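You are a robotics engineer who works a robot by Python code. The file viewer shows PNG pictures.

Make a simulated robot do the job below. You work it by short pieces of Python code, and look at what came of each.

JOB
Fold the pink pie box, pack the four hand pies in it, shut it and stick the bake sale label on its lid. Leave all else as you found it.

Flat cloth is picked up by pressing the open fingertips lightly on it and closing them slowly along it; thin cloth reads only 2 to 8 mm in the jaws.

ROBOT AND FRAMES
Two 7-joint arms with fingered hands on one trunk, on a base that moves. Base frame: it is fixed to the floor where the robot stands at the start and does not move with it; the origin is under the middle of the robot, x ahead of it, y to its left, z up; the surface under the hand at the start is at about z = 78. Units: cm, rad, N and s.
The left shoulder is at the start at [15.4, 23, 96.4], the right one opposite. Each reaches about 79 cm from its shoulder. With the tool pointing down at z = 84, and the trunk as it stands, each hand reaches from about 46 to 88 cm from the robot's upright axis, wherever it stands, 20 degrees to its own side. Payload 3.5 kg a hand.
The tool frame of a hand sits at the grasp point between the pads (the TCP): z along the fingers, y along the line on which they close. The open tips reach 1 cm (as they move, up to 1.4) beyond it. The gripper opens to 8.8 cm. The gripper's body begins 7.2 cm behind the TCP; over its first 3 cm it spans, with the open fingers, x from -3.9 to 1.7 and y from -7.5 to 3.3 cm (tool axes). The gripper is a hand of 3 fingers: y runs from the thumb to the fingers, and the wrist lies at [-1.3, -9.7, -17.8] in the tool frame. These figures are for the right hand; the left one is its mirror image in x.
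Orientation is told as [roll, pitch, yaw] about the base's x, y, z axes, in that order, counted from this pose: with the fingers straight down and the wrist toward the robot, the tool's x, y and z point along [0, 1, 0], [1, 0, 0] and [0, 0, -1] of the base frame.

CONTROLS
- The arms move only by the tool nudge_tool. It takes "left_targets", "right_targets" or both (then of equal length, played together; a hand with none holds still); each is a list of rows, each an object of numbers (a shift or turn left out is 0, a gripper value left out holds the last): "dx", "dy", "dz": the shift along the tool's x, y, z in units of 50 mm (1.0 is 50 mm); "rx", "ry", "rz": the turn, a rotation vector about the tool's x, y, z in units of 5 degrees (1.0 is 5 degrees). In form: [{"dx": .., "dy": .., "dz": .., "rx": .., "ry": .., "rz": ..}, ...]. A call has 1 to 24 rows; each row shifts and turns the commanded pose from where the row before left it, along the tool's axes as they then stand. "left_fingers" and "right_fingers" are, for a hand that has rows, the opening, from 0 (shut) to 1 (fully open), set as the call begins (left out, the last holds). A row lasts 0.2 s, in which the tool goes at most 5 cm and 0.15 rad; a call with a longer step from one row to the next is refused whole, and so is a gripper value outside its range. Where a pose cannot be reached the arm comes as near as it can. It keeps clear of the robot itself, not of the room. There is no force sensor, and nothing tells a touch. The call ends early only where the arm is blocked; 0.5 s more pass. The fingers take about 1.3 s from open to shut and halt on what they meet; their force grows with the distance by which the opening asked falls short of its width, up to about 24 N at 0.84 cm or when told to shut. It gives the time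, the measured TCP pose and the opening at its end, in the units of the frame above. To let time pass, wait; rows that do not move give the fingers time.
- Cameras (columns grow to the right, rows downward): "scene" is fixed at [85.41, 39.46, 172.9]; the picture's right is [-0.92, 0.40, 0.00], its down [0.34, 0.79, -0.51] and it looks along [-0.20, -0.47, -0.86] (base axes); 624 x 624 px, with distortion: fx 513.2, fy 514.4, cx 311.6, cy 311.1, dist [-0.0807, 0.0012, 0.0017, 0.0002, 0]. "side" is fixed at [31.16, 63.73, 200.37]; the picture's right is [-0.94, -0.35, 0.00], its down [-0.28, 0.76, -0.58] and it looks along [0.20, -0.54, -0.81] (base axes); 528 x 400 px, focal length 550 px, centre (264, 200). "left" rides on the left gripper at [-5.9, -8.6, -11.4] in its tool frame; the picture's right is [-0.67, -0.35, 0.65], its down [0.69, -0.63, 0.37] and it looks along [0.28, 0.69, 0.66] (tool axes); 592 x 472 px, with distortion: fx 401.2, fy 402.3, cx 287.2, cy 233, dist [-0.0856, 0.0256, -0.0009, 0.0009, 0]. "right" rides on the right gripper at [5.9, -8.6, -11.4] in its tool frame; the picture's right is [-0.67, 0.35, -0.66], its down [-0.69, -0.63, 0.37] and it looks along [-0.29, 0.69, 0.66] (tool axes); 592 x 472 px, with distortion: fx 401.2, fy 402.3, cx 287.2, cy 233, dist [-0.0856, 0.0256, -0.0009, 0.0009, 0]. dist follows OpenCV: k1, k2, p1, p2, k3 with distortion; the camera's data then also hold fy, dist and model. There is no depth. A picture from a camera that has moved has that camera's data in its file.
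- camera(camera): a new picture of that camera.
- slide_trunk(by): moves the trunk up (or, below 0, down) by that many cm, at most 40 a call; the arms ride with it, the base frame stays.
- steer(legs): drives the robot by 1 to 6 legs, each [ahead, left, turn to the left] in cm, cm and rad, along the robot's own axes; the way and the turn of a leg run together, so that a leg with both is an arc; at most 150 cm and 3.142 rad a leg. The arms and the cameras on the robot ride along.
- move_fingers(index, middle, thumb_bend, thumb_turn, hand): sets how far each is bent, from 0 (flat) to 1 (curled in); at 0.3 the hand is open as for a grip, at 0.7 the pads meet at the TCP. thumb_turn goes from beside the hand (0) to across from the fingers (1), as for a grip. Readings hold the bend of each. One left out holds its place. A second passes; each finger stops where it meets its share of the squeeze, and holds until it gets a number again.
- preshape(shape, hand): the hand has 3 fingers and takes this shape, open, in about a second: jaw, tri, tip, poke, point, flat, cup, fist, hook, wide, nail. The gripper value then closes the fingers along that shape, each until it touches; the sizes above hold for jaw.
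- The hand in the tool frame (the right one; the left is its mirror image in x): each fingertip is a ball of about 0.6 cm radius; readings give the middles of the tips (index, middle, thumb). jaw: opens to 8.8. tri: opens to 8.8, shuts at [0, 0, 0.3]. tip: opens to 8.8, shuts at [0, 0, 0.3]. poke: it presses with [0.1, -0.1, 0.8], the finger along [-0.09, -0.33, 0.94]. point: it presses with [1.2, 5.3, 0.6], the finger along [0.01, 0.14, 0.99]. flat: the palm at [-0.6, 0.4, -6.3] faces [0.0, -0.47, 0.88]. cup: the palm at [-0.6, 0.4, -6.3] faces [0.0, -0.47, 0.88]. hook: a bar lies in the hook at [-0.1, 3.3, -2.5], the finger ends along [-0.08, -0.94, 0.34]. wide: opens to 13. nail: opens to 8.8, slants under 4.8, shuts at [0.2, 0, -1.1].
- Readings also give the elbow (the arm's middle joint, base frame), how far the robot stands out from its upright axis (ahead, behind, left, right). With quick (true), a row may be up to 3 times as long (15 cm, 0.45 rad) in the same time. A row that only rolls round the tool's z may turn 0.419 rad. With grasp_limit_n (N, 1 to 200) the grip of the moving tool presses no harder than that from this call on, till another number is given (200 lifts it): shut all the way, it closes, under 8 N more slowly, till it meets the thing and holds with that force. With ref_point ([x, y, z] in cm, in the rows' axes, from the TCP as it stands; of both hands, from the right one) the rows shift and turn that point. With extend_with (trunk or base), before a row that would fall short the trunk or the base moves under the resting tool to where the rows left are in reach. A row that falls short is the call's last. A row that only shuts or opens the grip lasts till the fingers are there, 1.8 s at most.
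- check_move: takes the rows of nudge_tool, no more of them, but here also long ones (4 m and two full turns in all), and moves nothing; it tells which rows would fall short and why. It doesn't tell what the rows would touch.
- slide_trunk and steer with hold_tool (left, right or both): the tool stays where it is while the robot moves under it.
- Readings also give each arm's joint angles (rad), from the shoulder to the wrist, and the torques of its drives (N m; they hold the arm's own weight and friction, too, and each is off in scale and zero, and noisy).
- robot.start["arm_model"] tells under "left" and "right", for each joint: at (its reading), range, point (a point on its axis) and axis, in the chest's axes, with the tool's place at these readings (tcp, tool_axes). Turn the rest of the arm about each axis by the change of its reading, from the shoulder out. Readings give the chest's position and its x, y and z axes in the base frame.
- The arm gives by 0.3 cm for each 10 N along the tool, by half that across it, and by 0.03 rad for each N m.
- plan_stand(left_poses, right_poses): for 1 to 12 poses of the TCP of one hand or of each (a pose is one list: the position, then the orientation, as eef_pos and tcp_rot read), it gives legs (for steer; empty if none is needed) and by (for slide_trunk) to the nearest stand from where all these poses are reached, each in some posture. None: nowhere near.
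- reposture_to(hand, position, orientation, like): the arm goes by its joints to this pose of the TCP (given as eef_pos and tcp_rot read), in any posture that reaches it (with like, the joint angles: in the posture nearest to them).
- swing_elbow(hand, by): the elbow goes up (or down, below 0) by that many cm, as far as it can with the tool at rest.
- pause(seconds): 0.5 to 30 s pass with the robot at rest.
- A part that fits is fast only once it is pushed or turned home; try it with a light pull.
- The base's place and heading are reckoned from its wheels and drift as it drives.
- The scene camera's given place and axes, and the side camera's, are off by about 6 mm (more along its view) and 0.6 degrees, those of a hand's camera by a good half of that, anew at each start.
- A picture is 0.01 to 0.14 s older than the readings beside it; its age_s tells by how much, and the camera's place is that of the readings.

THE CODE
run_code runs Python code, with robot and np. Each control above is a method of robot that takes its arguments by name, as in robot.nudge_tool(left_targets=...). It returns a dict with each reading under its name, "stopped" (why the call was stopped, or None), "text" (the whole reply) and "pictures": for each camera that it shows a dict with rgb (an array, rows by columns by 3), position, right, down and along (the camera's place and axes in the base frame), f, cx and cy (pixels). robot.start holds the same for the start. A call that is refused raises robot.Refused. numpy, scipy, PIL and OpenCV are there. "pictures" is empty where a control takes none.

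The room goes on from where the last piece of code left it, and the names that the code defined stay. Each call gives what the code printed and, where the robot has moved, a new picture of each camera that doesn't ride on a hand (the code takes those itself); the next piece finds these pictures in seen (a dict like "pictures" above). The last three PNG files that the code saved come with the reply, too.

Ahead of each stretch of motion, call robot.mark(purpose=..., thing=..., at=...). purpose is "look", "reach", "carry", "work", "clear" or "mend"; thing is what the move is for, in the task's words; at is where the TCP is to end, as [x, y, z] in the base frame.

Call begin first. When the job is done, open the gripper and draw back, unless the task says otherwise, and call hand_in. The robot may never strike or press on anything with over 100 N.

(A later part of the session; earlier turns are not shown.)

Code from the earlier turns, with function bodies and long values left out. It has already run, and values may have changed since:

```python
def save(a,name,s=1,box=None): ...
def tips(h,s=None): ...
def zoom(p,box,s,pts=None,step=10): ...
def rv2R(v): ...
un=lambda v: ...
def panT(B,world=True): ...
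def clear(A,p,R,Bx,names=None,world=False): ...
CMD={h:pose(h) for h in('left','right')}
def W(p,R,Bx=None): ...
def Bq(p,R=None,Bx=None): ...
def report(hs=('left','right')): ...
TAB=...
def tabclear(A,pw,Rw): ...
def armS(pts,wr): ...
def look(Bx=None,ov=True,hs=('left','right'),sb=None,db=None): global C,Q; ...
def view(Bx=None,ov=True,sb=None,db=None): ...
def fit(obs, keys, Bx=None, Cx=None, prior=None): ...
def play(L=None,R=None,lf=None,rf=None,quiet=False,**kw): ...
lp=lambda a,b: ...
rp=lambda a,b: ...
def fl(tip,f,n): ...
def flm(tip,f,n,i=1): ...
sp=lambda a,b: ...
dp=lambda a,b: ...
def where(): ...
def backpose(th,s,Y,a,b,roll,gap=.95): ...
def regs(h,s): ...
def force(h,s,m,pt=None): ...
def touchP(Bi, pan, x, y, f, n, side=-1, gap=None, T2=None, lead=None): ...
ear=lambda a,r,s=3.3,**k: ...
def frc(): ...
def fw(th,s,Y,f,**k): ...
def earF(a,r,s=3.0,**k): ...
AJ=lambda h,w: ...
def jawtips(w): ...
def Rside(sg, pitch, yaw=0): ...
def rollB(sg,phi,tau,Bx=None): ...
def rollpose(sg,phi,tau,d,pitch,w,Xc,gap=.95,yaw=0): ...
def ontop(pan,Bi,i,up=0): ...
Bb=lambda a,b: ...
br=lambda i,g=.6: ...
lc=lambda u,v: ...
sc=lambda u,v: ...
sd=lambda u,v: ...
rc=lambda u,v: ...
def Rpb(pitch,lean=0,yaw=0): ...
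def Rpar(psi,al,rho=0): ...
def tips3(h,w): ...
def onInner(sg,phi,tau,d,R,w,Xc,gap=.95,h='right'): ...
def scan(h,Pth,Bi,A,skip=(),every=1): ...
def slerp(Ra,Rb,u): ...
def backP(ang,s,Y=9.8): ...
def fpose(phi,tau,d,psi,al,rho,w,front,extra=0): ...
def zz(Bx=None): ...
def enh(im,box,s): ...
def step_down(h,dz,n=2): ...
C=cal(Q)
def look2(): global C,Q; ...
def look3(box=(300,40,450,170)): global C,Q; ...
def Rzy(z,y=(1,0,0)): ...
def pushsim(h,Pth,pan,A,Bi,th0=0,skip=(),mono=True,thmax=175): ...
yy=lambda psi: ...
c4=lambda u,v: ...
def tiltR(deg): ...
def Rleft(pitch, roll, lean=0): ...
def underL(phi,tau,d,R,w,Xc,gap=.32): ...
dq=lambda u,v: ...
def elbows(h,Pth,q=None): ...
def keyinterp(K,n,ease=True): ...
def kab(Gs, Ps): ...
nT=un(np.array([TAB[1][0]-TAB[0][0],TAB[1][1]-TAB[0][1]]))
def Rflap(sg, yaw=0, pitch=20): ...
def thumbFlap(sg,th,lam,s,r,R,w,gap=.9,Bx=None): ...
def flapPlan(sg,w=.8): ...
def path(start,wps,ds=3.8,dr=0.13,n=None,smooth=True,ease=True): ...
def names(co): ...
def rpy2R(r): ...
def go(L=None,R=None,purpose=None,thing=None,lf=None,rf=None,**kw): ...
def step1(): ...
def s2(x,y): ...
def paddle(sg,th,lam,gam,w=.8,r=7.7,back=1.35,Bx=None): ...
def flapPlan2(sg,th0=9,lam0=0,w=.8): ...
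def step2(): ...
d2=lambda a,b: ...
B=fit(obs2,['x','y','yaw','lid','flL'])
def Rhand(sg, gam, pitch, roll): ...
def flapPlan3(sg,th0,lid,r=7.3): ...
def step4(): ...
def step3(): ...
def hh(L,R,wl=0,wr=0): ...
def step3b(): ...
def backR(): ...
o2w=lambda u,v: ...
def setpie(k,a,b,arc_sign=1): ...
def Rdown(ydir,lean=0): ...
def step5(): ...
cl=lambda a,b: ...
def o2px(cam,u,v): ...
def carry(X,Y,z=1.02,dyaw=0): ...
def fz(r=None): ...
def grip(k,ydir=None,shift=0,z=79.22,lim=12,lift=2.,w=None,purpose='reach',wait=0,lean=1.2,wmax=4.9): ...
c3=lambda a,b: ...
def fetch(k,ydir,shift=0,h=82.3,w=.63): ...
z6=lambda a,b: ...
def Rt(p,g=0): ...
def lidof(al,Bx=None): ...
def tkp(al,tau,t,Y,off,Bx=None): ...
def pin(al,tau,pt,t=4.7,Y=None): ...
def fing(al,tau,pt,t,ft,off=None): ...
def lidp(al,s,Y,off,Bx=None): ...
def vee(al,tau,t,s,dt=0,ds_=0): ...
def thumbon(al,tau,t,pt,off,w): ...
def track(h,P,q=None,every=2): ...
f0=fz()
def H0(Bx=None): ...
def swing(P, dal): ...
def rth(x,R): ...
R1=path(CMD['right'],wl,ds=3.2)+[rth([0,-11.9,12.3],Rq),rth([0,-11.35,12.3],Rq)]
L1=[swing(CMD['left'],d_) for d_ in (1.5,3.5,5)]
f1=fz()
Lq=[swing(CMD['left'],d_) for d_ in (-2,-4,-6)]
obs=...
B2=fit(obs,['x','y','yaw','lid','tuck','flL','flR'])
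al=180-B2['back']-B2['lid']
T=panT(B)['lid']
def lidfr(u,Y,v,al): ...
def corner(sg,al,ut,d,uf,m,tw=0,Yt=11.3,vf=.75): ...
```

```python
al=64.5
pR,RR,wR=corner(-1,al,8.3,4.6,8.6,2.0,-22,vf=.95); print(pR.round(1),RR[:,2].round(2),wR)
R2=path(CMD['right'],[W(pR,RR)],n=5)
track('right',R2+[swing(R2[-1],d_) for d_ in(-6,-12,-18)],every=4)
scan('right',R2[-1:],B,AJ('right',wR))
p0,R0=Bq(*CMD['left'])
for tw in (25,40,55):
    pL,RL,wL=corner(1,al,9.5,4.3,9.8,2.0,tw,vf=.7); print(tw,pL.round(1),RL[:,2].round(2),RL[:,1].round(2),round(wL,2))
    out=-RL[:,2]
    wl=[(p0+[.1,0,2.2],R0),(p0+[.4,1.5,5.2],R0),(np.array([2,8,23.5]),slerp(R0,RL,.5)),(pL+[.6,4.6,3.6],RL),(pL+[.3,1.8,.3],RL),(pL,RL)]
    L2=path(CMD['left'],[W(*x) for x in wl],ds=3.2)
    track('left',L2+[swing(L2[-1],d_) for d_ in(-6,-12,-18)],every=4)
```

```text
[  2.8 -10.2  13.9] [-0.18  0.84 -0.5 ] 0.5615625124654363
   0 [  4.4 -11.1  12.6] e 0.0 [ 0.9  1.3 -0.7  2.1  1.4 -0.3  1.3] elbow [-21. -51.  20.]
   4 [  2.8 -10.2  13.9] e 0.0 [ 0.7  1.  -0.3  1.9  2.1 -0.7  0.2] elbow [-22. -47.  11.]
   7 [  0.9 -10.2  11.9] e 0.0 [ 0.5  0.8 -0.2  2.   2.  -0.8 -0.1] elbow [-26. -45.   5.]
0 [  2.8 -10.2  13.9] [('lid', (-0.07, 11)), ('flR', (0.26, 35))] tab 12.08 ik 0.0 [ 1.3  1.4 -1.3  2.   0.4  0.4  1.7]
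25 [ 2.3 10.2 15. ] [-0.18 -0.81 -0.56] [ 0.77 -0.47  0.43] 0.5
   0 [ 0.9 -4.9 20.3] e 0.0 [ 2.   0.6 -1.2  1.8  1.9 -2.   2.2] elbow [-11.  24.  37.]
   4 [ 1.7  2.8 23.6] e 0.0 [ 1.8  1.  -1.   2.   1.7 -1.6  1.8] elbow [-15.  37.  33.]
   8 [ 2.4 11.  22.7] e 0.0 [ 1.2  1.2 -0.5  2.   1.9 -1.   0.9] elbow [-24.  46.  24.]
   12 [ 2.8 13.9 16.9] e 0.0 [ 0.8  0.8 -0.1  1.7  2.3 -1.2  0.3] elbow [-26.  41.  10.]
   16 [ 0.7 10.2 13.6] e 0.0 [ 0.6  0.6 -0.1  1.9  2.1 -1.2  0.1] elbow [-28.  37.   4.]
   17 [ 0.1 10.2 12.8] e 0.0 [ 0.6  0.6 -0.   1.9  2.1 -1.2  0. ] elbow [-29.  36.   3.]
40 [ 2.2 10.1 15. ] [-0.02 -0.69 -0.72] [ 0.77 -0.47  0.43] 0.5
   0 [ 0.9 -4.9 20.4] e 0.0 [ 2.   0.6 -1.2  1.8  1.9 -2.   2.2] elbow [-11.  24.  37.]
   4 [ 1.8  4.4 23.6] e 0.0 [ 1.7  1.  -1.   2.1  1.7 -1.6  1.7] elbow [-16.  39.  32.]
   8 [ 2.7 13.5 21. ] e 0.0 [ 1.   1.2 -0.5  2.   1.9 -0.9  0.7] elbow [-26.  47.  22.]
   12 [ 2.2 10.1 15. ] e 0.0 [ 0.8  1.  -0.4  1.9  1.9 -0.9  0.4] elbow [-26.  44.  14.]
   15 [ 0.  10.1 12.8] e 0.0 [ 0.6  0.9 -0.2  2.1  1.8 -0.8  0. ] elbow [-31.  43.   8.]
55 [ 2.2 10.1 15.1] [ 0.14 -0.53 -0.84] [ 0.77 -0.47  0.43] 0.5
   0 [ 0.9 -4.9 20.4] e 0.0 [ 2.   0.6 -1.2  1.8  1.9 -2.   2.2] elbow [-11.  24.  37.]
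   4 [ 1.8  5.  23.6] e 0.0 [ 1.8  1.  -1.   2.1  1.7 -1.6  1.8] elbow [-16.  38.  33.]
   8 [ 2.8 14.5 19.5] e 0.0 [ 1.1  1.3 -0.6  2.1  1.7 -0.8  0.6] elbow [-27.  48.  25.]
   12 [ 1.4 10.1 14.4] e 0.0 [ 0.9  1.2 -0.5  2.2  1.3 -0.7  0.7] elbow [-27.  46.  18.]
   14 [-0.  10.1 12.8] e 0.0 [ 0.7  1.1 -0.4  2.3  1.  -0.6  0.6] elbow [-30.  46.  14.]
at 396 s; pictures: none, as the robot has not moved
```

```python
r=go(None,R2,'mend','lid of the pie box',mh='right',rf=float(wR),quiet=True); report(('right',))
T=panT(B)['lid']; tr=((tips('right')-T[:3,3])@T[:3,:3]-[14.7,0,0]); print('right in lid frame',tr.round(2).tolist())
pL,RL,wL=corner(1,al+.5,9.5,4.3,9.8,2.0,45,vf=.75)
wl=[(p0+[.1,0,2.2],R0),(p0+[.5,1.5,5.2],R0),(np.array([2.4,8,23.]),slerp(R0,RL,.5)),(pL+[.9,3.6,3.4],RL),(pL+[.5,1.9,.4],RL)]
L2=[W(p0+[0,0,.5],R0),W(p0+[.05,0,1.3],R0)]; L2+=path(L2[-1],[W(*x) for x in wl],ds=3.4)+[W(pL+[.2,.8,.1],RL),W(pL,RL)]
scan('left',L2[3:],dict(B,tuck=60,flL=78),AJ('left',wL))
if tr[0,2]>-1.3:
    r=go(L2,None,'mend','left side flap of the lid',lf=float(wL),quiet=True); report()
    B.update(tuck=60,flL=90)
look(B)
save(np.hstack([zoom(C['scene'],(325,192,413,280),10,step=10)]),'c.png')
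```

```text
EXTRA {"right joints allow a turn about the tool's z of": [0.349, -1.222]}
right tcp(box) [  2.69 -10.17  14.14] err [-0.1   0.01  0.25] rot [-0.  -0.  -0.1] w 5.37 bend [0.46, 0.48, 0.45, 1.0] 
   tips [[4.89, -8.32, 15.79], [5.54, -8.9, 14.58], [-0.24, -11.45, 12.43]] 
   q [0.703, 1.07, -0.431, 1.965, 2.197, -0.588, 0.138] tau [9.66, 7.53, 5.51, 2.73, -0.13, 0.76, 0.01] elbow [-22. -49.  14.]
right in lid frame [[9.36, -8.32, -0.93], [7.99, -8.9, -1.01], [8.49, -11.45, 5.14]]
0 [ 1.4 -2.8 23.7] [('tuck', (2.05, 35)), ('lid', (3.09, 23))] tab 22.96 ik 0.0 [ 2.   0.7 -1.2  1.8  1.9 -2.   2.2]
1 [ 1.8  0.1 23.6] [('tuck', (1.88, 35)), ('lid', (3.34, 23))] tab 22.92 ik 0.0 [ 1.9  0.8 -1.1  1.9  1.8 -1.9  2. ]
2 [ 2.   3.4 23.4] [('tuck', (1.6, 35)), ('lid', (2.94, 35))] tab 22.62 ik 0.0 [ 1.8  1.  -1.   2.   1.7 -1.7  1.8]
3 [ 2.3  6.6 23.2] [('tuck', (1.23, 35)), ('lid', (2.45, 35))] tab 22.22 ik 0.0 [ 1.6  1.1 -0.8  2.1  1.6 -1.5  1.6]
4 [ 2.5  8.9 22.8] [('tuck', (0.75, 35)), ('lid', (1.85, 35))] tab 21.71 ik 0.0 [ 1.4  1.2 -0.7  2.1  1.6 -1.3  1.4]
5 [ 2.8 10.9 22. ] [('tuck', (0.99, 35)), ('lid', (1.38, 35))] tab 20.75 ik 0.0 [ 1.2  1.2 -0.6  2.1  1.7 -1.1  1.1]
6 [ 3.1 12.6 20.8] [('flL', (2.21, 35)), ('lid', (2.65, 35))] tab 19.35 ik 0.0 [ 1.1  1.2 -0.5  2.   1.8 -1.   0.8]
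7 [ 3.2 13.6 19.2] [('lid', (2.57, 11)), ('flL', (2.57, 11))] tab 17.59 ik 0.0 [ 0.9  1.1 -0.4  2.   1.9 -1.   0.5]
8 [ 3.  12.9 16.7] [('lid', (1.13, 11)), ('flL', (1.13, 11))] tab 15.0 ik 0.0 [ 0.9  1.1 -0.3  1.9  1.9 -0.9  0.4]
9 [ 2.8 12.  15.5] [('lid', (0.36, 11)), ('flL', (0.42, 11))] tab 13.77 ik 0.0 [ 0.8  1.  -0.4  2.   1.9 -0.9  0.4]
10 [ 2.5 10.9 15.2] [('flL', (-0.1, 35)), ('lid', (-0.04, 11))] tab 13.47 ik 0.0 [ 0.8  1.  -0.4  2.   1.8 -0.9  0.5]
11 [ 2.3 10.1 15.1] [('flL', (-0.63, 34)), ('lid', (-0.26, 11))] tab 13.37 ik 0.0 [ 0.8  1.  -0.4  2.   1.8 -0.9  0.5]
EXTRA {"left joints allow a turn about the tool's z of": [1.571, -2.618]}
left tcp(box) [ 2.16 10.6  15.24] err [-0.16  0.47  0.13] rot [0.3 0.3 0.3] w 4.48 bend [0.5, 0.5, 0.51, 1.0] 
   tips [[4.06, 8.82, 16.3], [5.02, 9.7, 15.62], [-0.07, 11.77, 13.81]] 
   q [0.812, 0.969, -0.321, 2.021, 1.763, -0.97, 0.522] tau [14.91, 7.27, 6.82, 1.68, 0.54, 0.32, 0.06] elbow [-27.  44.  14.]
right tcp(box) [  2.79 -10.18  14.04] err [0.   0.01 0.15] rot [-0.1  0.1 -0.1] w 4.92 bend [0.47, 0.48, 0.48, 1.0] 
   tips [[4.77, -8.43, 15.63], [5.64, -8.91, 14.48], [0.2, -11.36, 12.6]] 
   q [0.702, 1.068, -0.429, 1.963, 2.199, -0.59, 0.136] tau [9.38, 7.5, 5.54, 2.74, 0.16, 0.45, 0.01] elbow [-22. -49.  14.]
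at 402 s; pictures: scene, side, a.png, b.png, c.png
```

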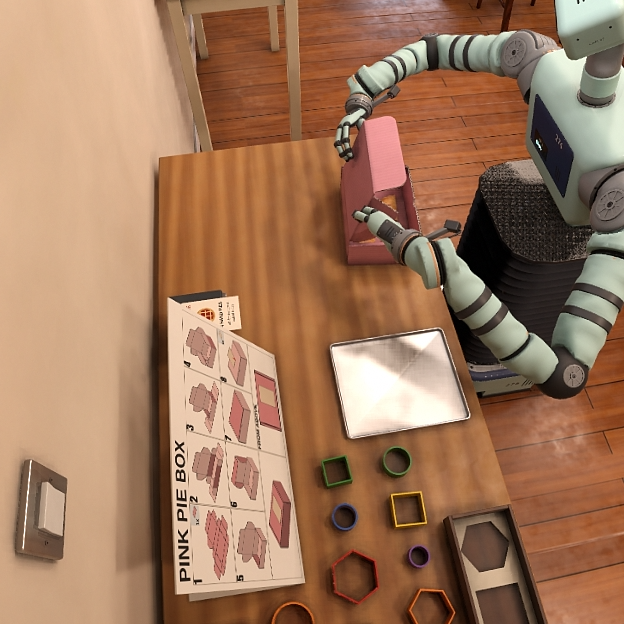

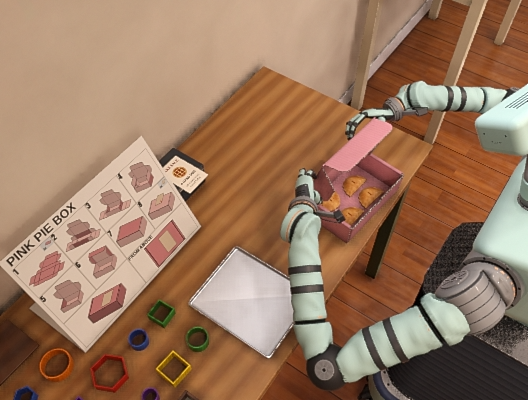

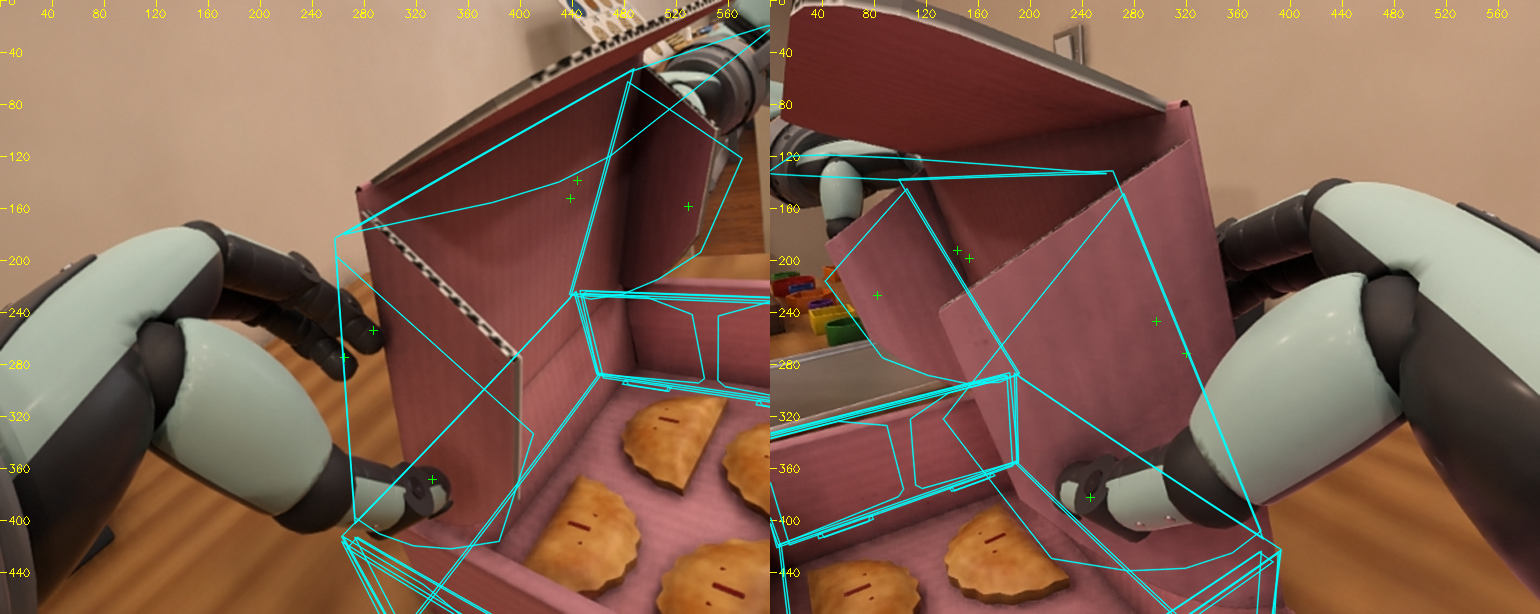

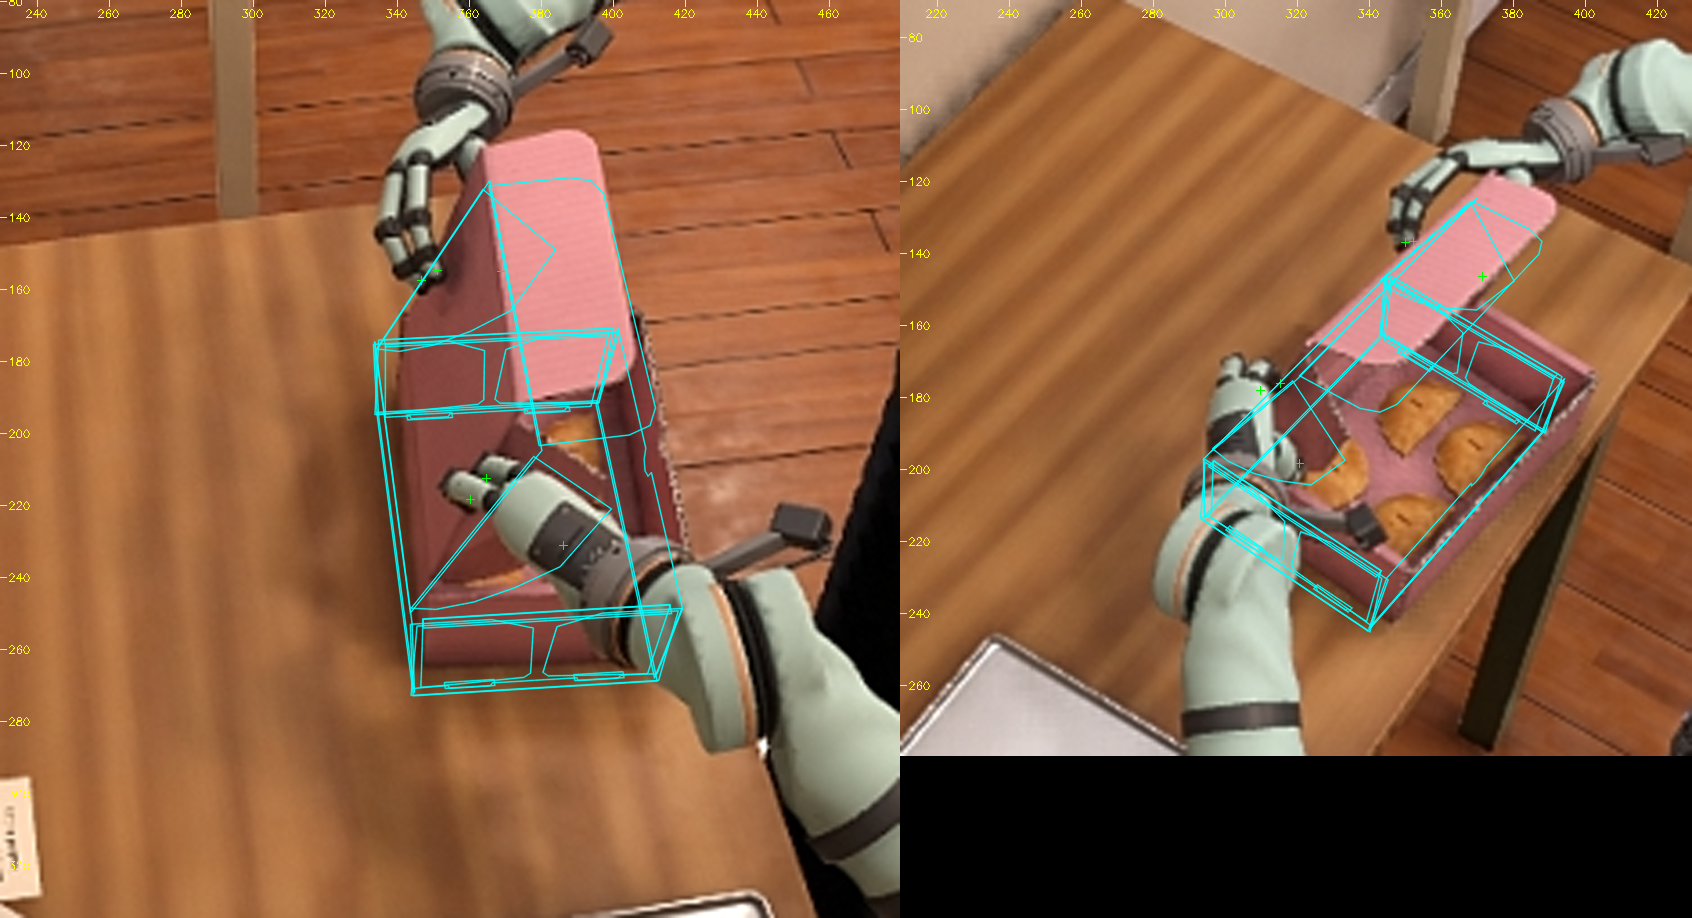

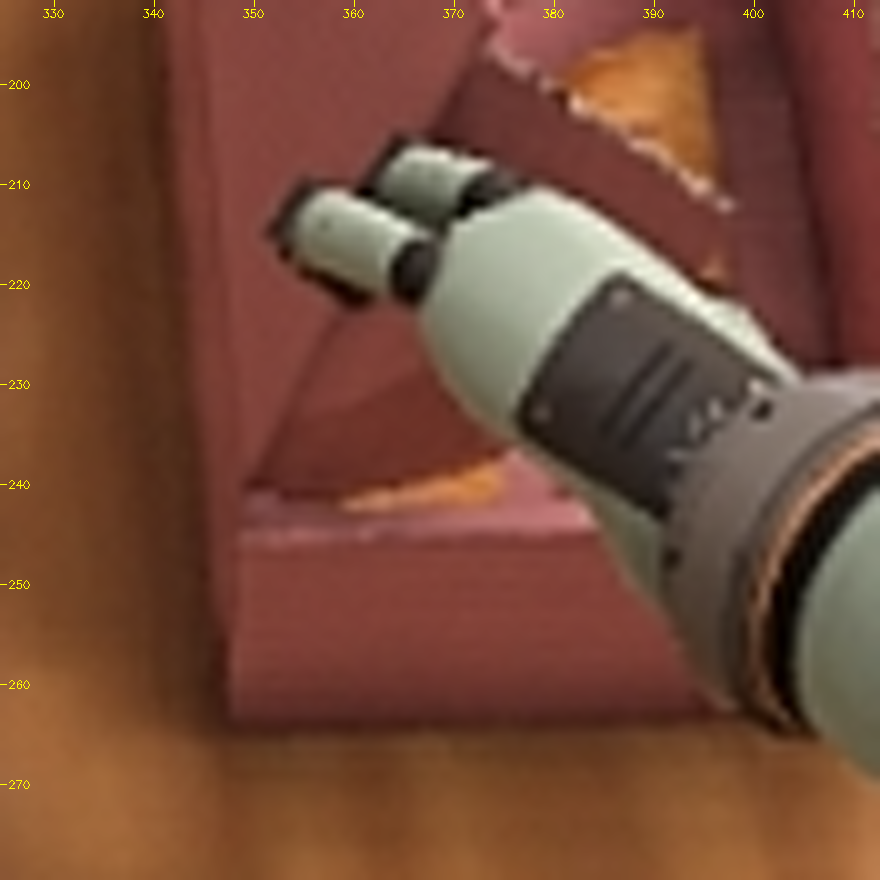

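```python
obs=[('scene','base',7.62,11.8,(347.3,263.8)),('scene','oL',7.75,18.9,(348.5,245.3),-.2),('scene','flL',26.8,17,(397.5,211.7)),('scene','lid',29.6,10.65,sp(513,404)),('scene','lid',29.6,-10.65,sp(483,144)),('scene','tuck',35.6,-9.7,sp(588,135)),('scene','front',-14.78,-11.5,sp(641,315)),
('side','front',-14.78,-11.5,d2(1594,374)),('side','base',-7.62,11.8,d2(1391,621)),('side','lid',29.6,10.65,d2(1308,342)),('side','lid',29.6,-10.65,d2(1493,173)),
('left','lid',29.6,10.65,lp(359,189)),('left','flL',26.8,17,lp(518,356)),('left','flR',26.8,-17,lp(716,130)),('left','base',7.5,-10.9,lp(637,365),0),
('right','lid',29.6,-10.65,rp(1186,103)),('right','flR',26.8,-17,rp(940,308)),('right','flL',26.8,17,rp(826,243))]
B2=fit(obs,['x','y','yaw','lid','tuck','flL','flR']); al=180-B2['back']-B2['lid']; print('alpha',al)
B.update(B2); T=panT(B)['lid']
for h in ('left','right'): print(h,'in lid frame',((tips(h)-T[:3,3])@T[:3,:3]-[14.7,0,0]).round(2).tolist())
cs=np.array([W(np.array([x,y,0]),np.eye(3))[0] for x,y in((-7.7,-11.9),(-7.7,11.9))]); print('front corners inside table edge by',((cs[:,:2]-np.array(TAB[0]))@np.array(nT)[:2]).round(2))
view(B); frc()
```

```text
{'x': np.float64(39.82), 'y': np.float64(-27.8), 'yaw': np.float64(-22.02), 'lid': np.float64(20.12), 'tuck': np.float64(61.64), 'flL': np.float64(80.0), 'flR': np.float64(126.63)} res [ 1.   0.1  1.2 -1.2 -0.2  1.3  1.   2.2 -0.6 -0.2 -1.9  0.2  2.7 -3.8
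  4.2  2.9  1.1  1.3 -2.5 -0.5  0.2 -1.6 -1.9 -3.   0.  -1.  -1.  -1.
 -0.   0.2 -1.4  8.5  2.6  2.9  2.3  3.1]
alpha 73.87548658467995
left in lid frame [[9.8, 11.14, 0.17], [8.89, 12.06, -0.52], [8.59, 13.9, 4.95]]
right in lid frame [[8.74, -6.06, -1.09], [7.38, -6.49, -1.62], [7.05, -9.19, 4.01]]
front corners inside table edge by [0.78 3.86]
F right (box axes) [ 0.9  2.5 -0.5] F left [-5.   5.8  3.5]
at 402 s; pictures: a.png, b.png
```

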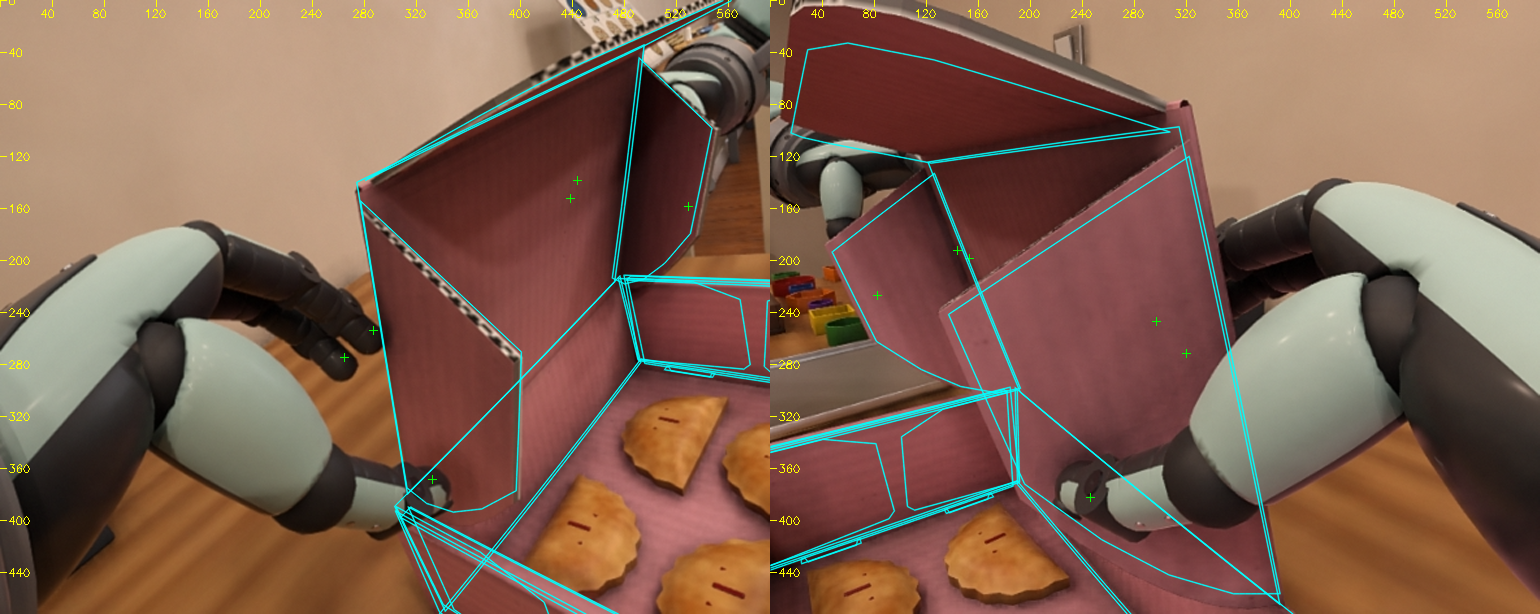

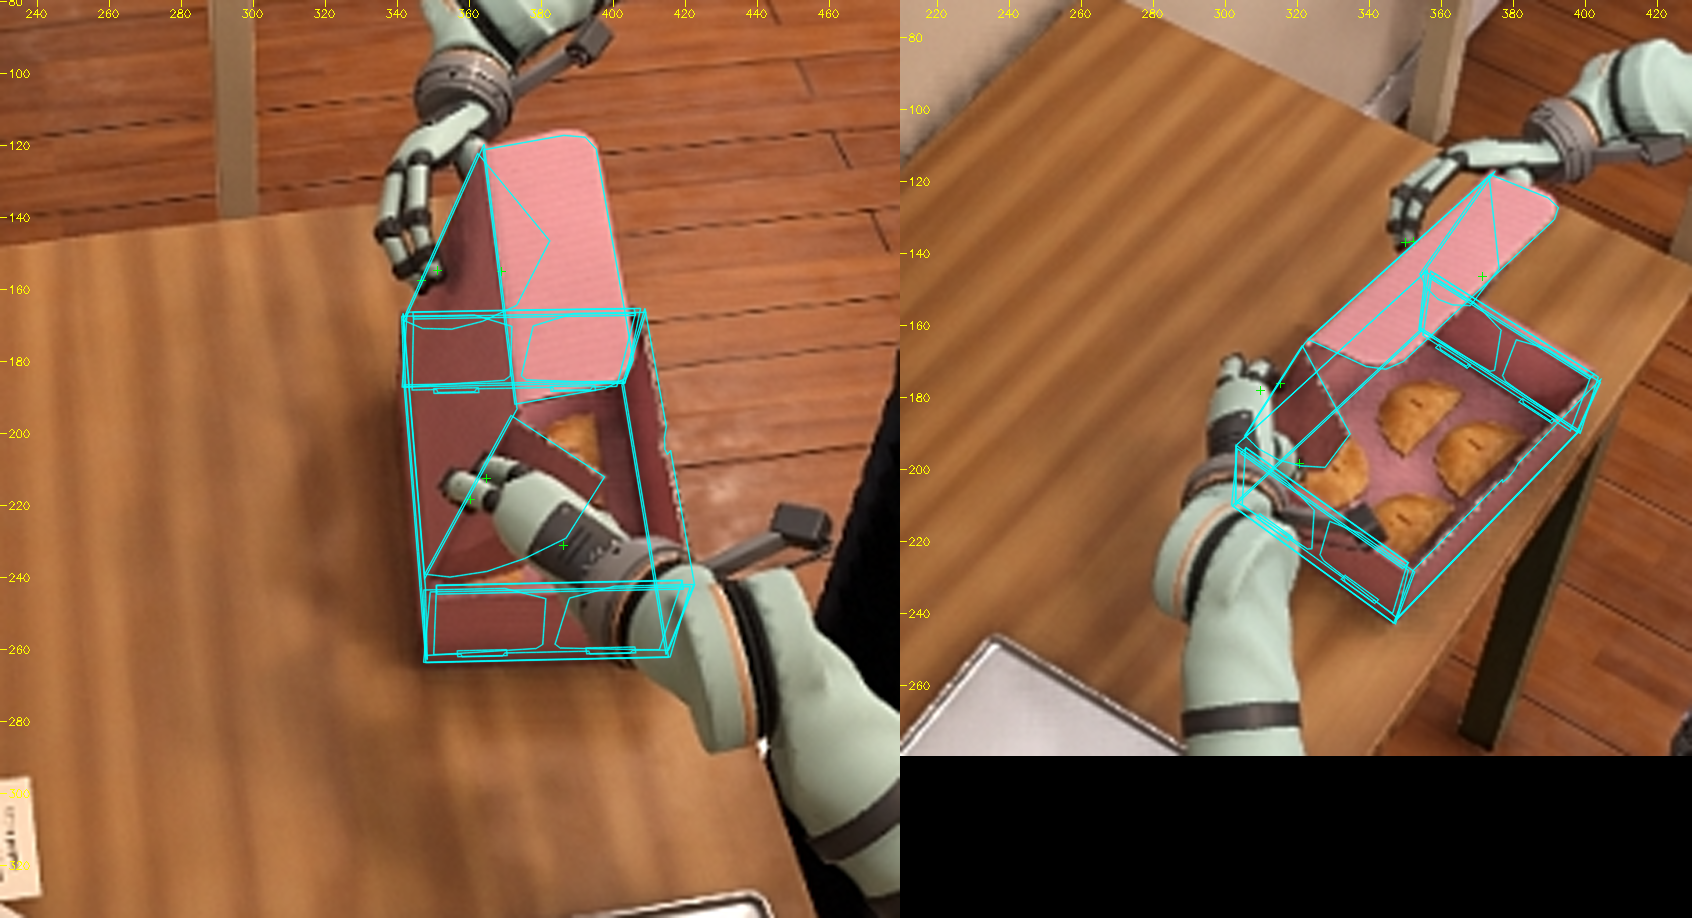

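```python
from scipy.optimize import brentq
al=74.3; WC=.62; DC=1.3+8.65*WC
def cgr(al,tau,Yt,off=-.72,tw=20,t=1.7,Yf=7.0,d=3.6):
    b=tkp(al,tau,t,Yf,off); u=brentq(lambda u:np.linalg.norm(lidfr(u,Yt,-d,al)-b)-DC,4,15.5); a=lidfr(u,Yt,-d,al); y=un(b-a)
    v_=un(lidfr(0,0,1,al)-lidfr(0,0,0,al)); z=un(np.cross(v_,y)); z*=np.sign(-z[1]); z=rv2R(y*np.radians(tw))@z
    return (a+b)/2-z*.25,np.c_[np.cross(y,z),y,z],u
p0,R0=Bq(*CMD['left'])
for tw in (0,20,35):
    Pa=cgr(al,62,12.9,-2.2,tw); Pb=cgr(al,74,12.5,tw=tw); Pc=cgr(al-2,76,10.9,tw=tw)
    print(tw,[ (x[0].round(1).tolist(),round(x[2],1)) for x in (Pa,Pb,Pc)],Pc[1][:,2].round(2),Pc[1][:,1].round(2))
    wl=[(p0+[0,1.6,.3],R0),(p0+[0,2.6,3.5],slerp(R0,Pa[1],.35)),(Pa[0]+[0,1.8,1.2],Pa[1]),Pa[:2]]
    L1=path(CMD['left'],[W(*x) for x in wl],ds=2.6)
    L2=[W(*Pb[:2]),W(*Pc[:2])]; L2+=[swing(L2[-1],d_) for d_ in(-8,-16,-24)]
    track('left',L1+L2,every=4)
    print([min((v[0],k) for k,v in clear(AJ('left',WC),*Bq(*x),dict(B,lid=lidof(al))).items()) for x in L1])
    idx=np.r_[0:9,12:21,24:33,36:45]
    print(sorted(clear(AJ('left',WC)[idx],*Pc[:2],dict(B,lid=lidof(al-2),tuck=76,flL=90)).items(),key=lambda k:k[1][0])[:3], sorted(clear(AJ('left',WC)[idx],*Bq(*L2[-1]),dict(B,lid=lidof(al-26),tuck=76,flL=90)).items(),key=lambda k:k[1][0])[:4],tabclear(AJ('left',WC),*L2[-1]))
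```

```text
Traceback (most recent call last):
  File "code220", line 9, in <module>
    Pa=cgr(al,62,12.9,-2.2,tw); Pb=cgr(al,74,12.5,tw=tw); Pc=cgr(al-2,76,10.9,tw=tw)
  File "code220", line 4, in cgr
    b=tkp(al,tau,t,Yf,off); u=brentq(lambda u:np.linalg.norm(lidfr(u,Yt,-d,al)-b)-DC,4,15.5); a=lidfr(u,Yt,-d,al); y=un(b-a)
                              ~~~~~~^^^^^^^^^^^^^^^^^^^^^^^^^^^^^^^^^^^^^^^^^^^^^^^^^^^^^^^^
ValueError: f(a) and f(b) must have different signs
at 402 s; pictures: none, as the robot has not moved
```

```python
WC=.68; DC=1.3+8.65*WC
def cgr(al,tau,Yt,off=-.72,tw=20,t=1.7,Yf=7.3,d=3.5):
    b=tkp(al,tau,t,Yf,off); u=brentq(lambda u:np.linalg.norm(lidfr(u,Yt,-d,al)-b)-DC,4,16); a=lidfr(u,Yt,-d,al); y=un(b-a)
    v_=un(lidfr(0,0,1,al)-lidfr(0,0,0,al)); z=un(np.cross(v_,y)); z*=np.sign(-z[1]); z=rv2R(y*np.radians(tw))@z
    return (a+b)/2-z*.25,np.c_[np.cross(y,z),y,z],u
for tw in (0,20,35):
    Pb=cgr(al,74,12.3,tw=tw); Pc=cgr(al-2,76,10.9,tw=tw); Pa=(Pb[0]+[0,.5,1.7],Pb[1],0)
    print(tw,[ (x[0].round(1).tolist(),round(x[2],1)) for x in (Pa,Pb,Pc)],Pc[1][:,2].round(2),Pc[1][:,1].round(2))
    wl=[(p0+[0,1.6,.3],R0),(p0+[0,2.6,3.5],slerp(R0,Pa[1],.35)),(Pa[0]+[0,2.2,1.0],Pa[1]),Pa[:2]]
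    L1=path(CMD['left'],[W(*x) for x in wl],ds=2.6)
    L2=[W(*Pb[:2]),W(*Pc[:2])]; L2+=[swing(L2[-1],d_) for d_ in(-8,-16,-24)]
    track('left',L1+L2,every=4)
    print([min((v[0],k) for k,v in clear(AJ('left',WC),*Bq(*x),dict(B,lid=lidof(al))).items()) for x in L1])
    idx=np.r_[0:9,12:21,24:33,36:45]
    print(sorted(clear(AJ('left',WC)[idx],*Pc[:2],dict(B,lid=lidof(al-2),tuck=76,flL=90)).items(),key=lambda k:k[1][0])[:3], sorted(clear(AJ('left',WC)[idx],*Bq(*L2[-1]),dict(B,lid=lidof(al-26),tuck=76,flL=90)).items(),key=lambda k:k[1][0])[:4],tabclear(AJ('left',WC),*L2[-1]))
```

```text
0 [([1.9, 10.5, 21.3], 0), ([1.9, 10.0, 19.6], 11.3), ([1.7, 9.3, 18.7], 10.1)] [ 0.16 -0.85 -0.5 ] [ 0.03 -0.5   0.86]
   0 [ 3.3 13.9 15.4] e 0.0 [ 0.8  1.  -0.3  2.   1.8 -1.   0.5] elbow [-27.  45.  13.]
   4 [ 3.  14.5 20.6] e 0.0 [ 0.8  0.8 -0.1  1.9  2.2 -1.3 -0.1] elbow [-25.  42.  11.]
   8 [ 1.9 10.5 21.3] e 0.0 [ 0.9  0.6 -0.   1.9  2.2 -1.4 -0.3] elbow [-22.  37.   8.]
   12 [-1.3  9.3 16.5] e 0.0 [ 0.7  0.3  0.1  1.9  2.4 -1.7 -0.7] elbow [-27.  29.   1.]
   13 [-2.5  9.3 15.1] e 0.0 [ 0.6  0.2  0.2  1.9  2.4 -1.7 -0.9] elbow [-29.  28.  -0.]
[(0.66, 'flL'), (1.23, 'flL'), (1.42, 'flL'), (1.2, 'lid'), (1.28, 'lid'), (1.82, 'tuck'), (2.02, 'tuck'), (1.53, 'tuck'), (0.95, 'flL')]
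[('flL', (0.77, 25)), ('tuck', (0.8, 7)), ('lid', (1.54, 16))] [('flL', (0.77, 25)), ('tuck', (0.8, 7)), ('lid', (1.54, 16)), ('oL', (4.89, 25))] (7.8, 43)
20 [([1.9, 10.4, 21.2], 0), ([1.9, 9.9, 19.5], 11.3), ([1.6, 9.3, 18.7], 10.1)] [ 0.49 -0.75 -0.45] [ 0.03 -0.5   0.86]
   0 [ 3.3 13.8 15.3] e 0.0 [ 0.8  1.  -0.3  2.   1.8 -1.   0.5] elbow [-27.  45.  13.]
   4 [ 3.2 14.8 20. ] e 0.0 [ 0.8  0.9 -0.1  2.   1.9 -1.  -0. ] elbow [-27.  44.  12.]
   8 [ 1.8 11.4 21.8] e 0.0 [ 0.8  0.7 -0.1  2.1  1.9 -1.  -0.4] elbow [-26.  41.   8.]
   12 [ 0.   9.3 17.7] e 0.0 [ 0.5  0.4  0.   2.   2.1 -1.1 -0.9] elbow [-31.  32.   0.]
   14 [-2.6  9.3 15. ] e 0.0 [ 0.4  0.2  0.1  2.   2.3 -1.3 -1.3] elbow [-35.  28.  -2.]
[(0.63, 'flL'), (1.23, 'flL'), (1.47, 'flL'), (1.4, 'lid'), (1.18, 'lid'), (1.51, 'lid'), (1.85, 'tuck'), (1.95, 'tuck'), (1.41, 'tuck'), (0.92, 'tuck')]
[('flL', (0.57, 25)), ('tuck', (0.64, 7)), ('lid', (1.95, 16))] [('flL', (0.57, 25)), ('tuck', (0.64, 7)), ('lid', (1.95, 16)), ('oL', (4.58, 25))] (4.89, 43)
35 [([1.8, 10.4, 21.2], 0), ([1.8, 9.9, 19.5], 11.3), ([1.6, 9.3, 18.7], 10.1)] [ 0.7  -0.61 -0.38] [ 0.03 -0.5   0.86]
   0 [ 3.3 13.9 15.4] e 0.0 [ 0.8  1.  -0.3  2.   1.8 -1.   0.5] elbow [-27.  45.  13.]
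   4 [ 3.3 14.9 19.5] e 0.0 [ 0.7  0.9 -0.2  2.1  1.7 -0.9  0.1] elbow [-28.  45.  12.]
   8 [ 2.  13.  22.2] e 0.0 [ 0.7  0.8 -0.1  2.2  1.5 -0.8 -0.3] elbow [-29.  43.   9.]
   12 [ 1.6  9.3 18.7] e 0.0 [ 0.5  0.5 -0.1  2.2  1.7 -0.7 -0.8] elbow [-32.  36.   1.]
   15 [-2.6  9.3 15. ] e 0.0 [ 0.3  0.2  0.   2.1  2.2 -1.  -1.7] elbow [-39.  26.  -3.]
[(0.65, 'flL'), (1.22, 'flL'), (1.5, 'flL'), (1.53, 'flL'), (1.32, 'lid'), (1.29, 'lid'), (1.69, 'lid'), (1.86, 'tuck'), (1.9, 'tuck'), (1.35, 'tuck'), (0.86, 'tuck')]
[('flL', (0.32, 25)), ('tuck', (0.47, 7)), ('lid', (2.26, 16))] [('flL', (0.32, 25)), ('tuck', (0.47, 7)), ('lid', (2.26, 16)), ('sL', (4.31, 25))] (2.75, 43)
at 402 s; pictures: none, as the robot has not moved
```

```python
YF=6.5
Pc=cgr(al-2,76,10.9,tw=0,Yf=YF)
def about(P,c,rv):
    M=rv2R(np.array(rv,float)); return c+M@(P[0]-c),M@P[1]
bc=tkp(al-2,76,1.7,YF,-.72); bb=tkp(al,73,1.7,YF,-.72)
Pb=about(Pc[:2],bc,[np.radians(17),0,0]); Pb=(Pb[0]+bb-bc,Pb[1]); Pa=(Pb[0]+[0,.4,1.7],Pb[1])
th=np.array([0,-.65-4.325*WC,.25]); print('thumb at Pb',(Pb[0]+Pb[1]@th).round(2),'Pc',(Pc[0]+Pc[1]@th).round(2),Pc[2])
wl=[(p0+[0,1.6,.3],R0),(p0+[0,2.6,3.7],slerp(R0,Pa[1],.35)),(Pa[0]+[0,2.6,1.0],Pa[1]),Pa]
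L1=[CMD['left']]*2+path(CMD['left'],[W(*x) for x in wl],ds=2.8)+[W(Pb[0]+[0,0,.6],Pb[1]),W(*Pb)]
print([min((v[0],k) for k,v in clear(AJ('left',WC),*Bq(*x),dict(B,lid=lidof(al))).items()) for x in L1])
pr,Rr=Bq(*CMD['right']); R1=[W(pr+[d_*.08,-d_,0],Rr) for d_ in (.8,1.8,2.6)]
L3=[W(*cgr(a_,76,10.9,tw=-(72-a_)*.8,Yf=YF)[:2]) for a_ in (69,64,58,52,48)]
track('left',L1+[W(*Pc[:2])]+L3,every=4)
print(hh(L1,R1,WC,.56))
```

```text
thumb at Pb [ 2.   12.36 17.84] Pc [ 1.45 10.9  16.  ] 10.63941994081169
[(-0.23, 'lid'), (-0.23, 'lid'), (0.71, 'flL'), (1.14, 'flL'), (1.27, 'flL'), (1.12, 'lid'), (0.96, 'lid'), (1.53, 'lid'), (1.89, 'tuck'), (2.07, 'tuck'), (1.49, 'tuck'), (1.04, 'tuck'), (-0.04, 'tuck'), (-0.62, 'tuck')]
   0 [ 3.3 12.4 15.1] e 0.0 [ 0.8  0.9 -0.3  2.   1.8 -1.   0.5] elbow [-26.  44.  13.]
   4 [ 3.3 14.9 18. ] e 0.0 [ 0.8  0.9 -0.2  1.9  2.  -1.1  0.2] elbow [-26.  44.  13.]
   8 [ 2.6 13.7 22.3] e 0.0 [ 1.   0.8 -0.1  1.8  2.3 -1.5 -0.2] elbow [-22.  41.  13.]
   12 [ 2.1  9.6 20.7] e 0.0 [ 1.   0.6 -0.1  1.8  2.2 -1.5 -0.2] elbow [-20.  37.  11.]
   16 [-0.   8.9 17.9] e 0.0 [ 0.8  0.4  0.   1.8  2.3 -1.6 -0.5] elbow [-24.  32.   4.]
   19 [-2.7  8.9 15.3] e 0.0 [ 0.8  0.4  0.   1.8  2.5 -1.8 -0.6] elbow [-25.  32.   3.]
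[16.2, 17.2, 19.6, 20.2, 20.6, 20.7, 20.8, 20.7, 20.5, 20.0, 18.1, 17.0, 16.1, 15.9]
at 402 s; pictures: none, as the robot has not moved
```

```python
r=go(None,R1,'mend','right side flap of the lid',mh='right',quiet=True)
r=go(L1[2:],None,'mend','lid of the pie box',lf=WC,quiet=True); report()
B.update(lid=lidof(al),tuck=73,flR=84,flL=78); look(B)
```

```text
EXTRA {"right joints allow a turn about the tool's z of": [2.443, -1.222]}
EXTRA {"left joints allow a turn about the tool's z of": [1.047, -2.269]}
left tcp(box) [ 1.93  9.91 20.37] err [-0.22  0.34  0.27] rot [-0.3 -0.2 -0.3] w 6.11 bend [0.42, 0.43, 0.42, 0.99] 
   tips [[1.71, 6.65, 22.28], [3.17, 7.0, 22.31], [1.81, 12.74, 18.0]] 
   q [0.99, 0.794, -0.236, 1.861, 2.26, -1.361, -0.358] tau [14.61, 5.83, 5.19, 1.0, 0.06, -0.05, -0.02] elbow [-22.  40.  13.]
right tcp(box) [  4.9  -10.48  14.06] err [-0.03  0.02  0.17] rot [-0.  -0.  -0.1] w 4.86 bend [0.47, 0.48, 0.49, 1.0] 
   tips [[6.8, -8.65, 15.65], [7.7, -9.08, 14.5], [2.44, -11.75, 12.59]] 
   q [0.632, 1.079, -0.337, 1.939, 2.302, -0.677, 0.077] tau [9.37, 7.43, 5.68, 2.16, 0.27, 0.38, -0.04] elbow [-20. -49.  13.]
at 407 s; pictures: scene, side, a.png, b.png
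```

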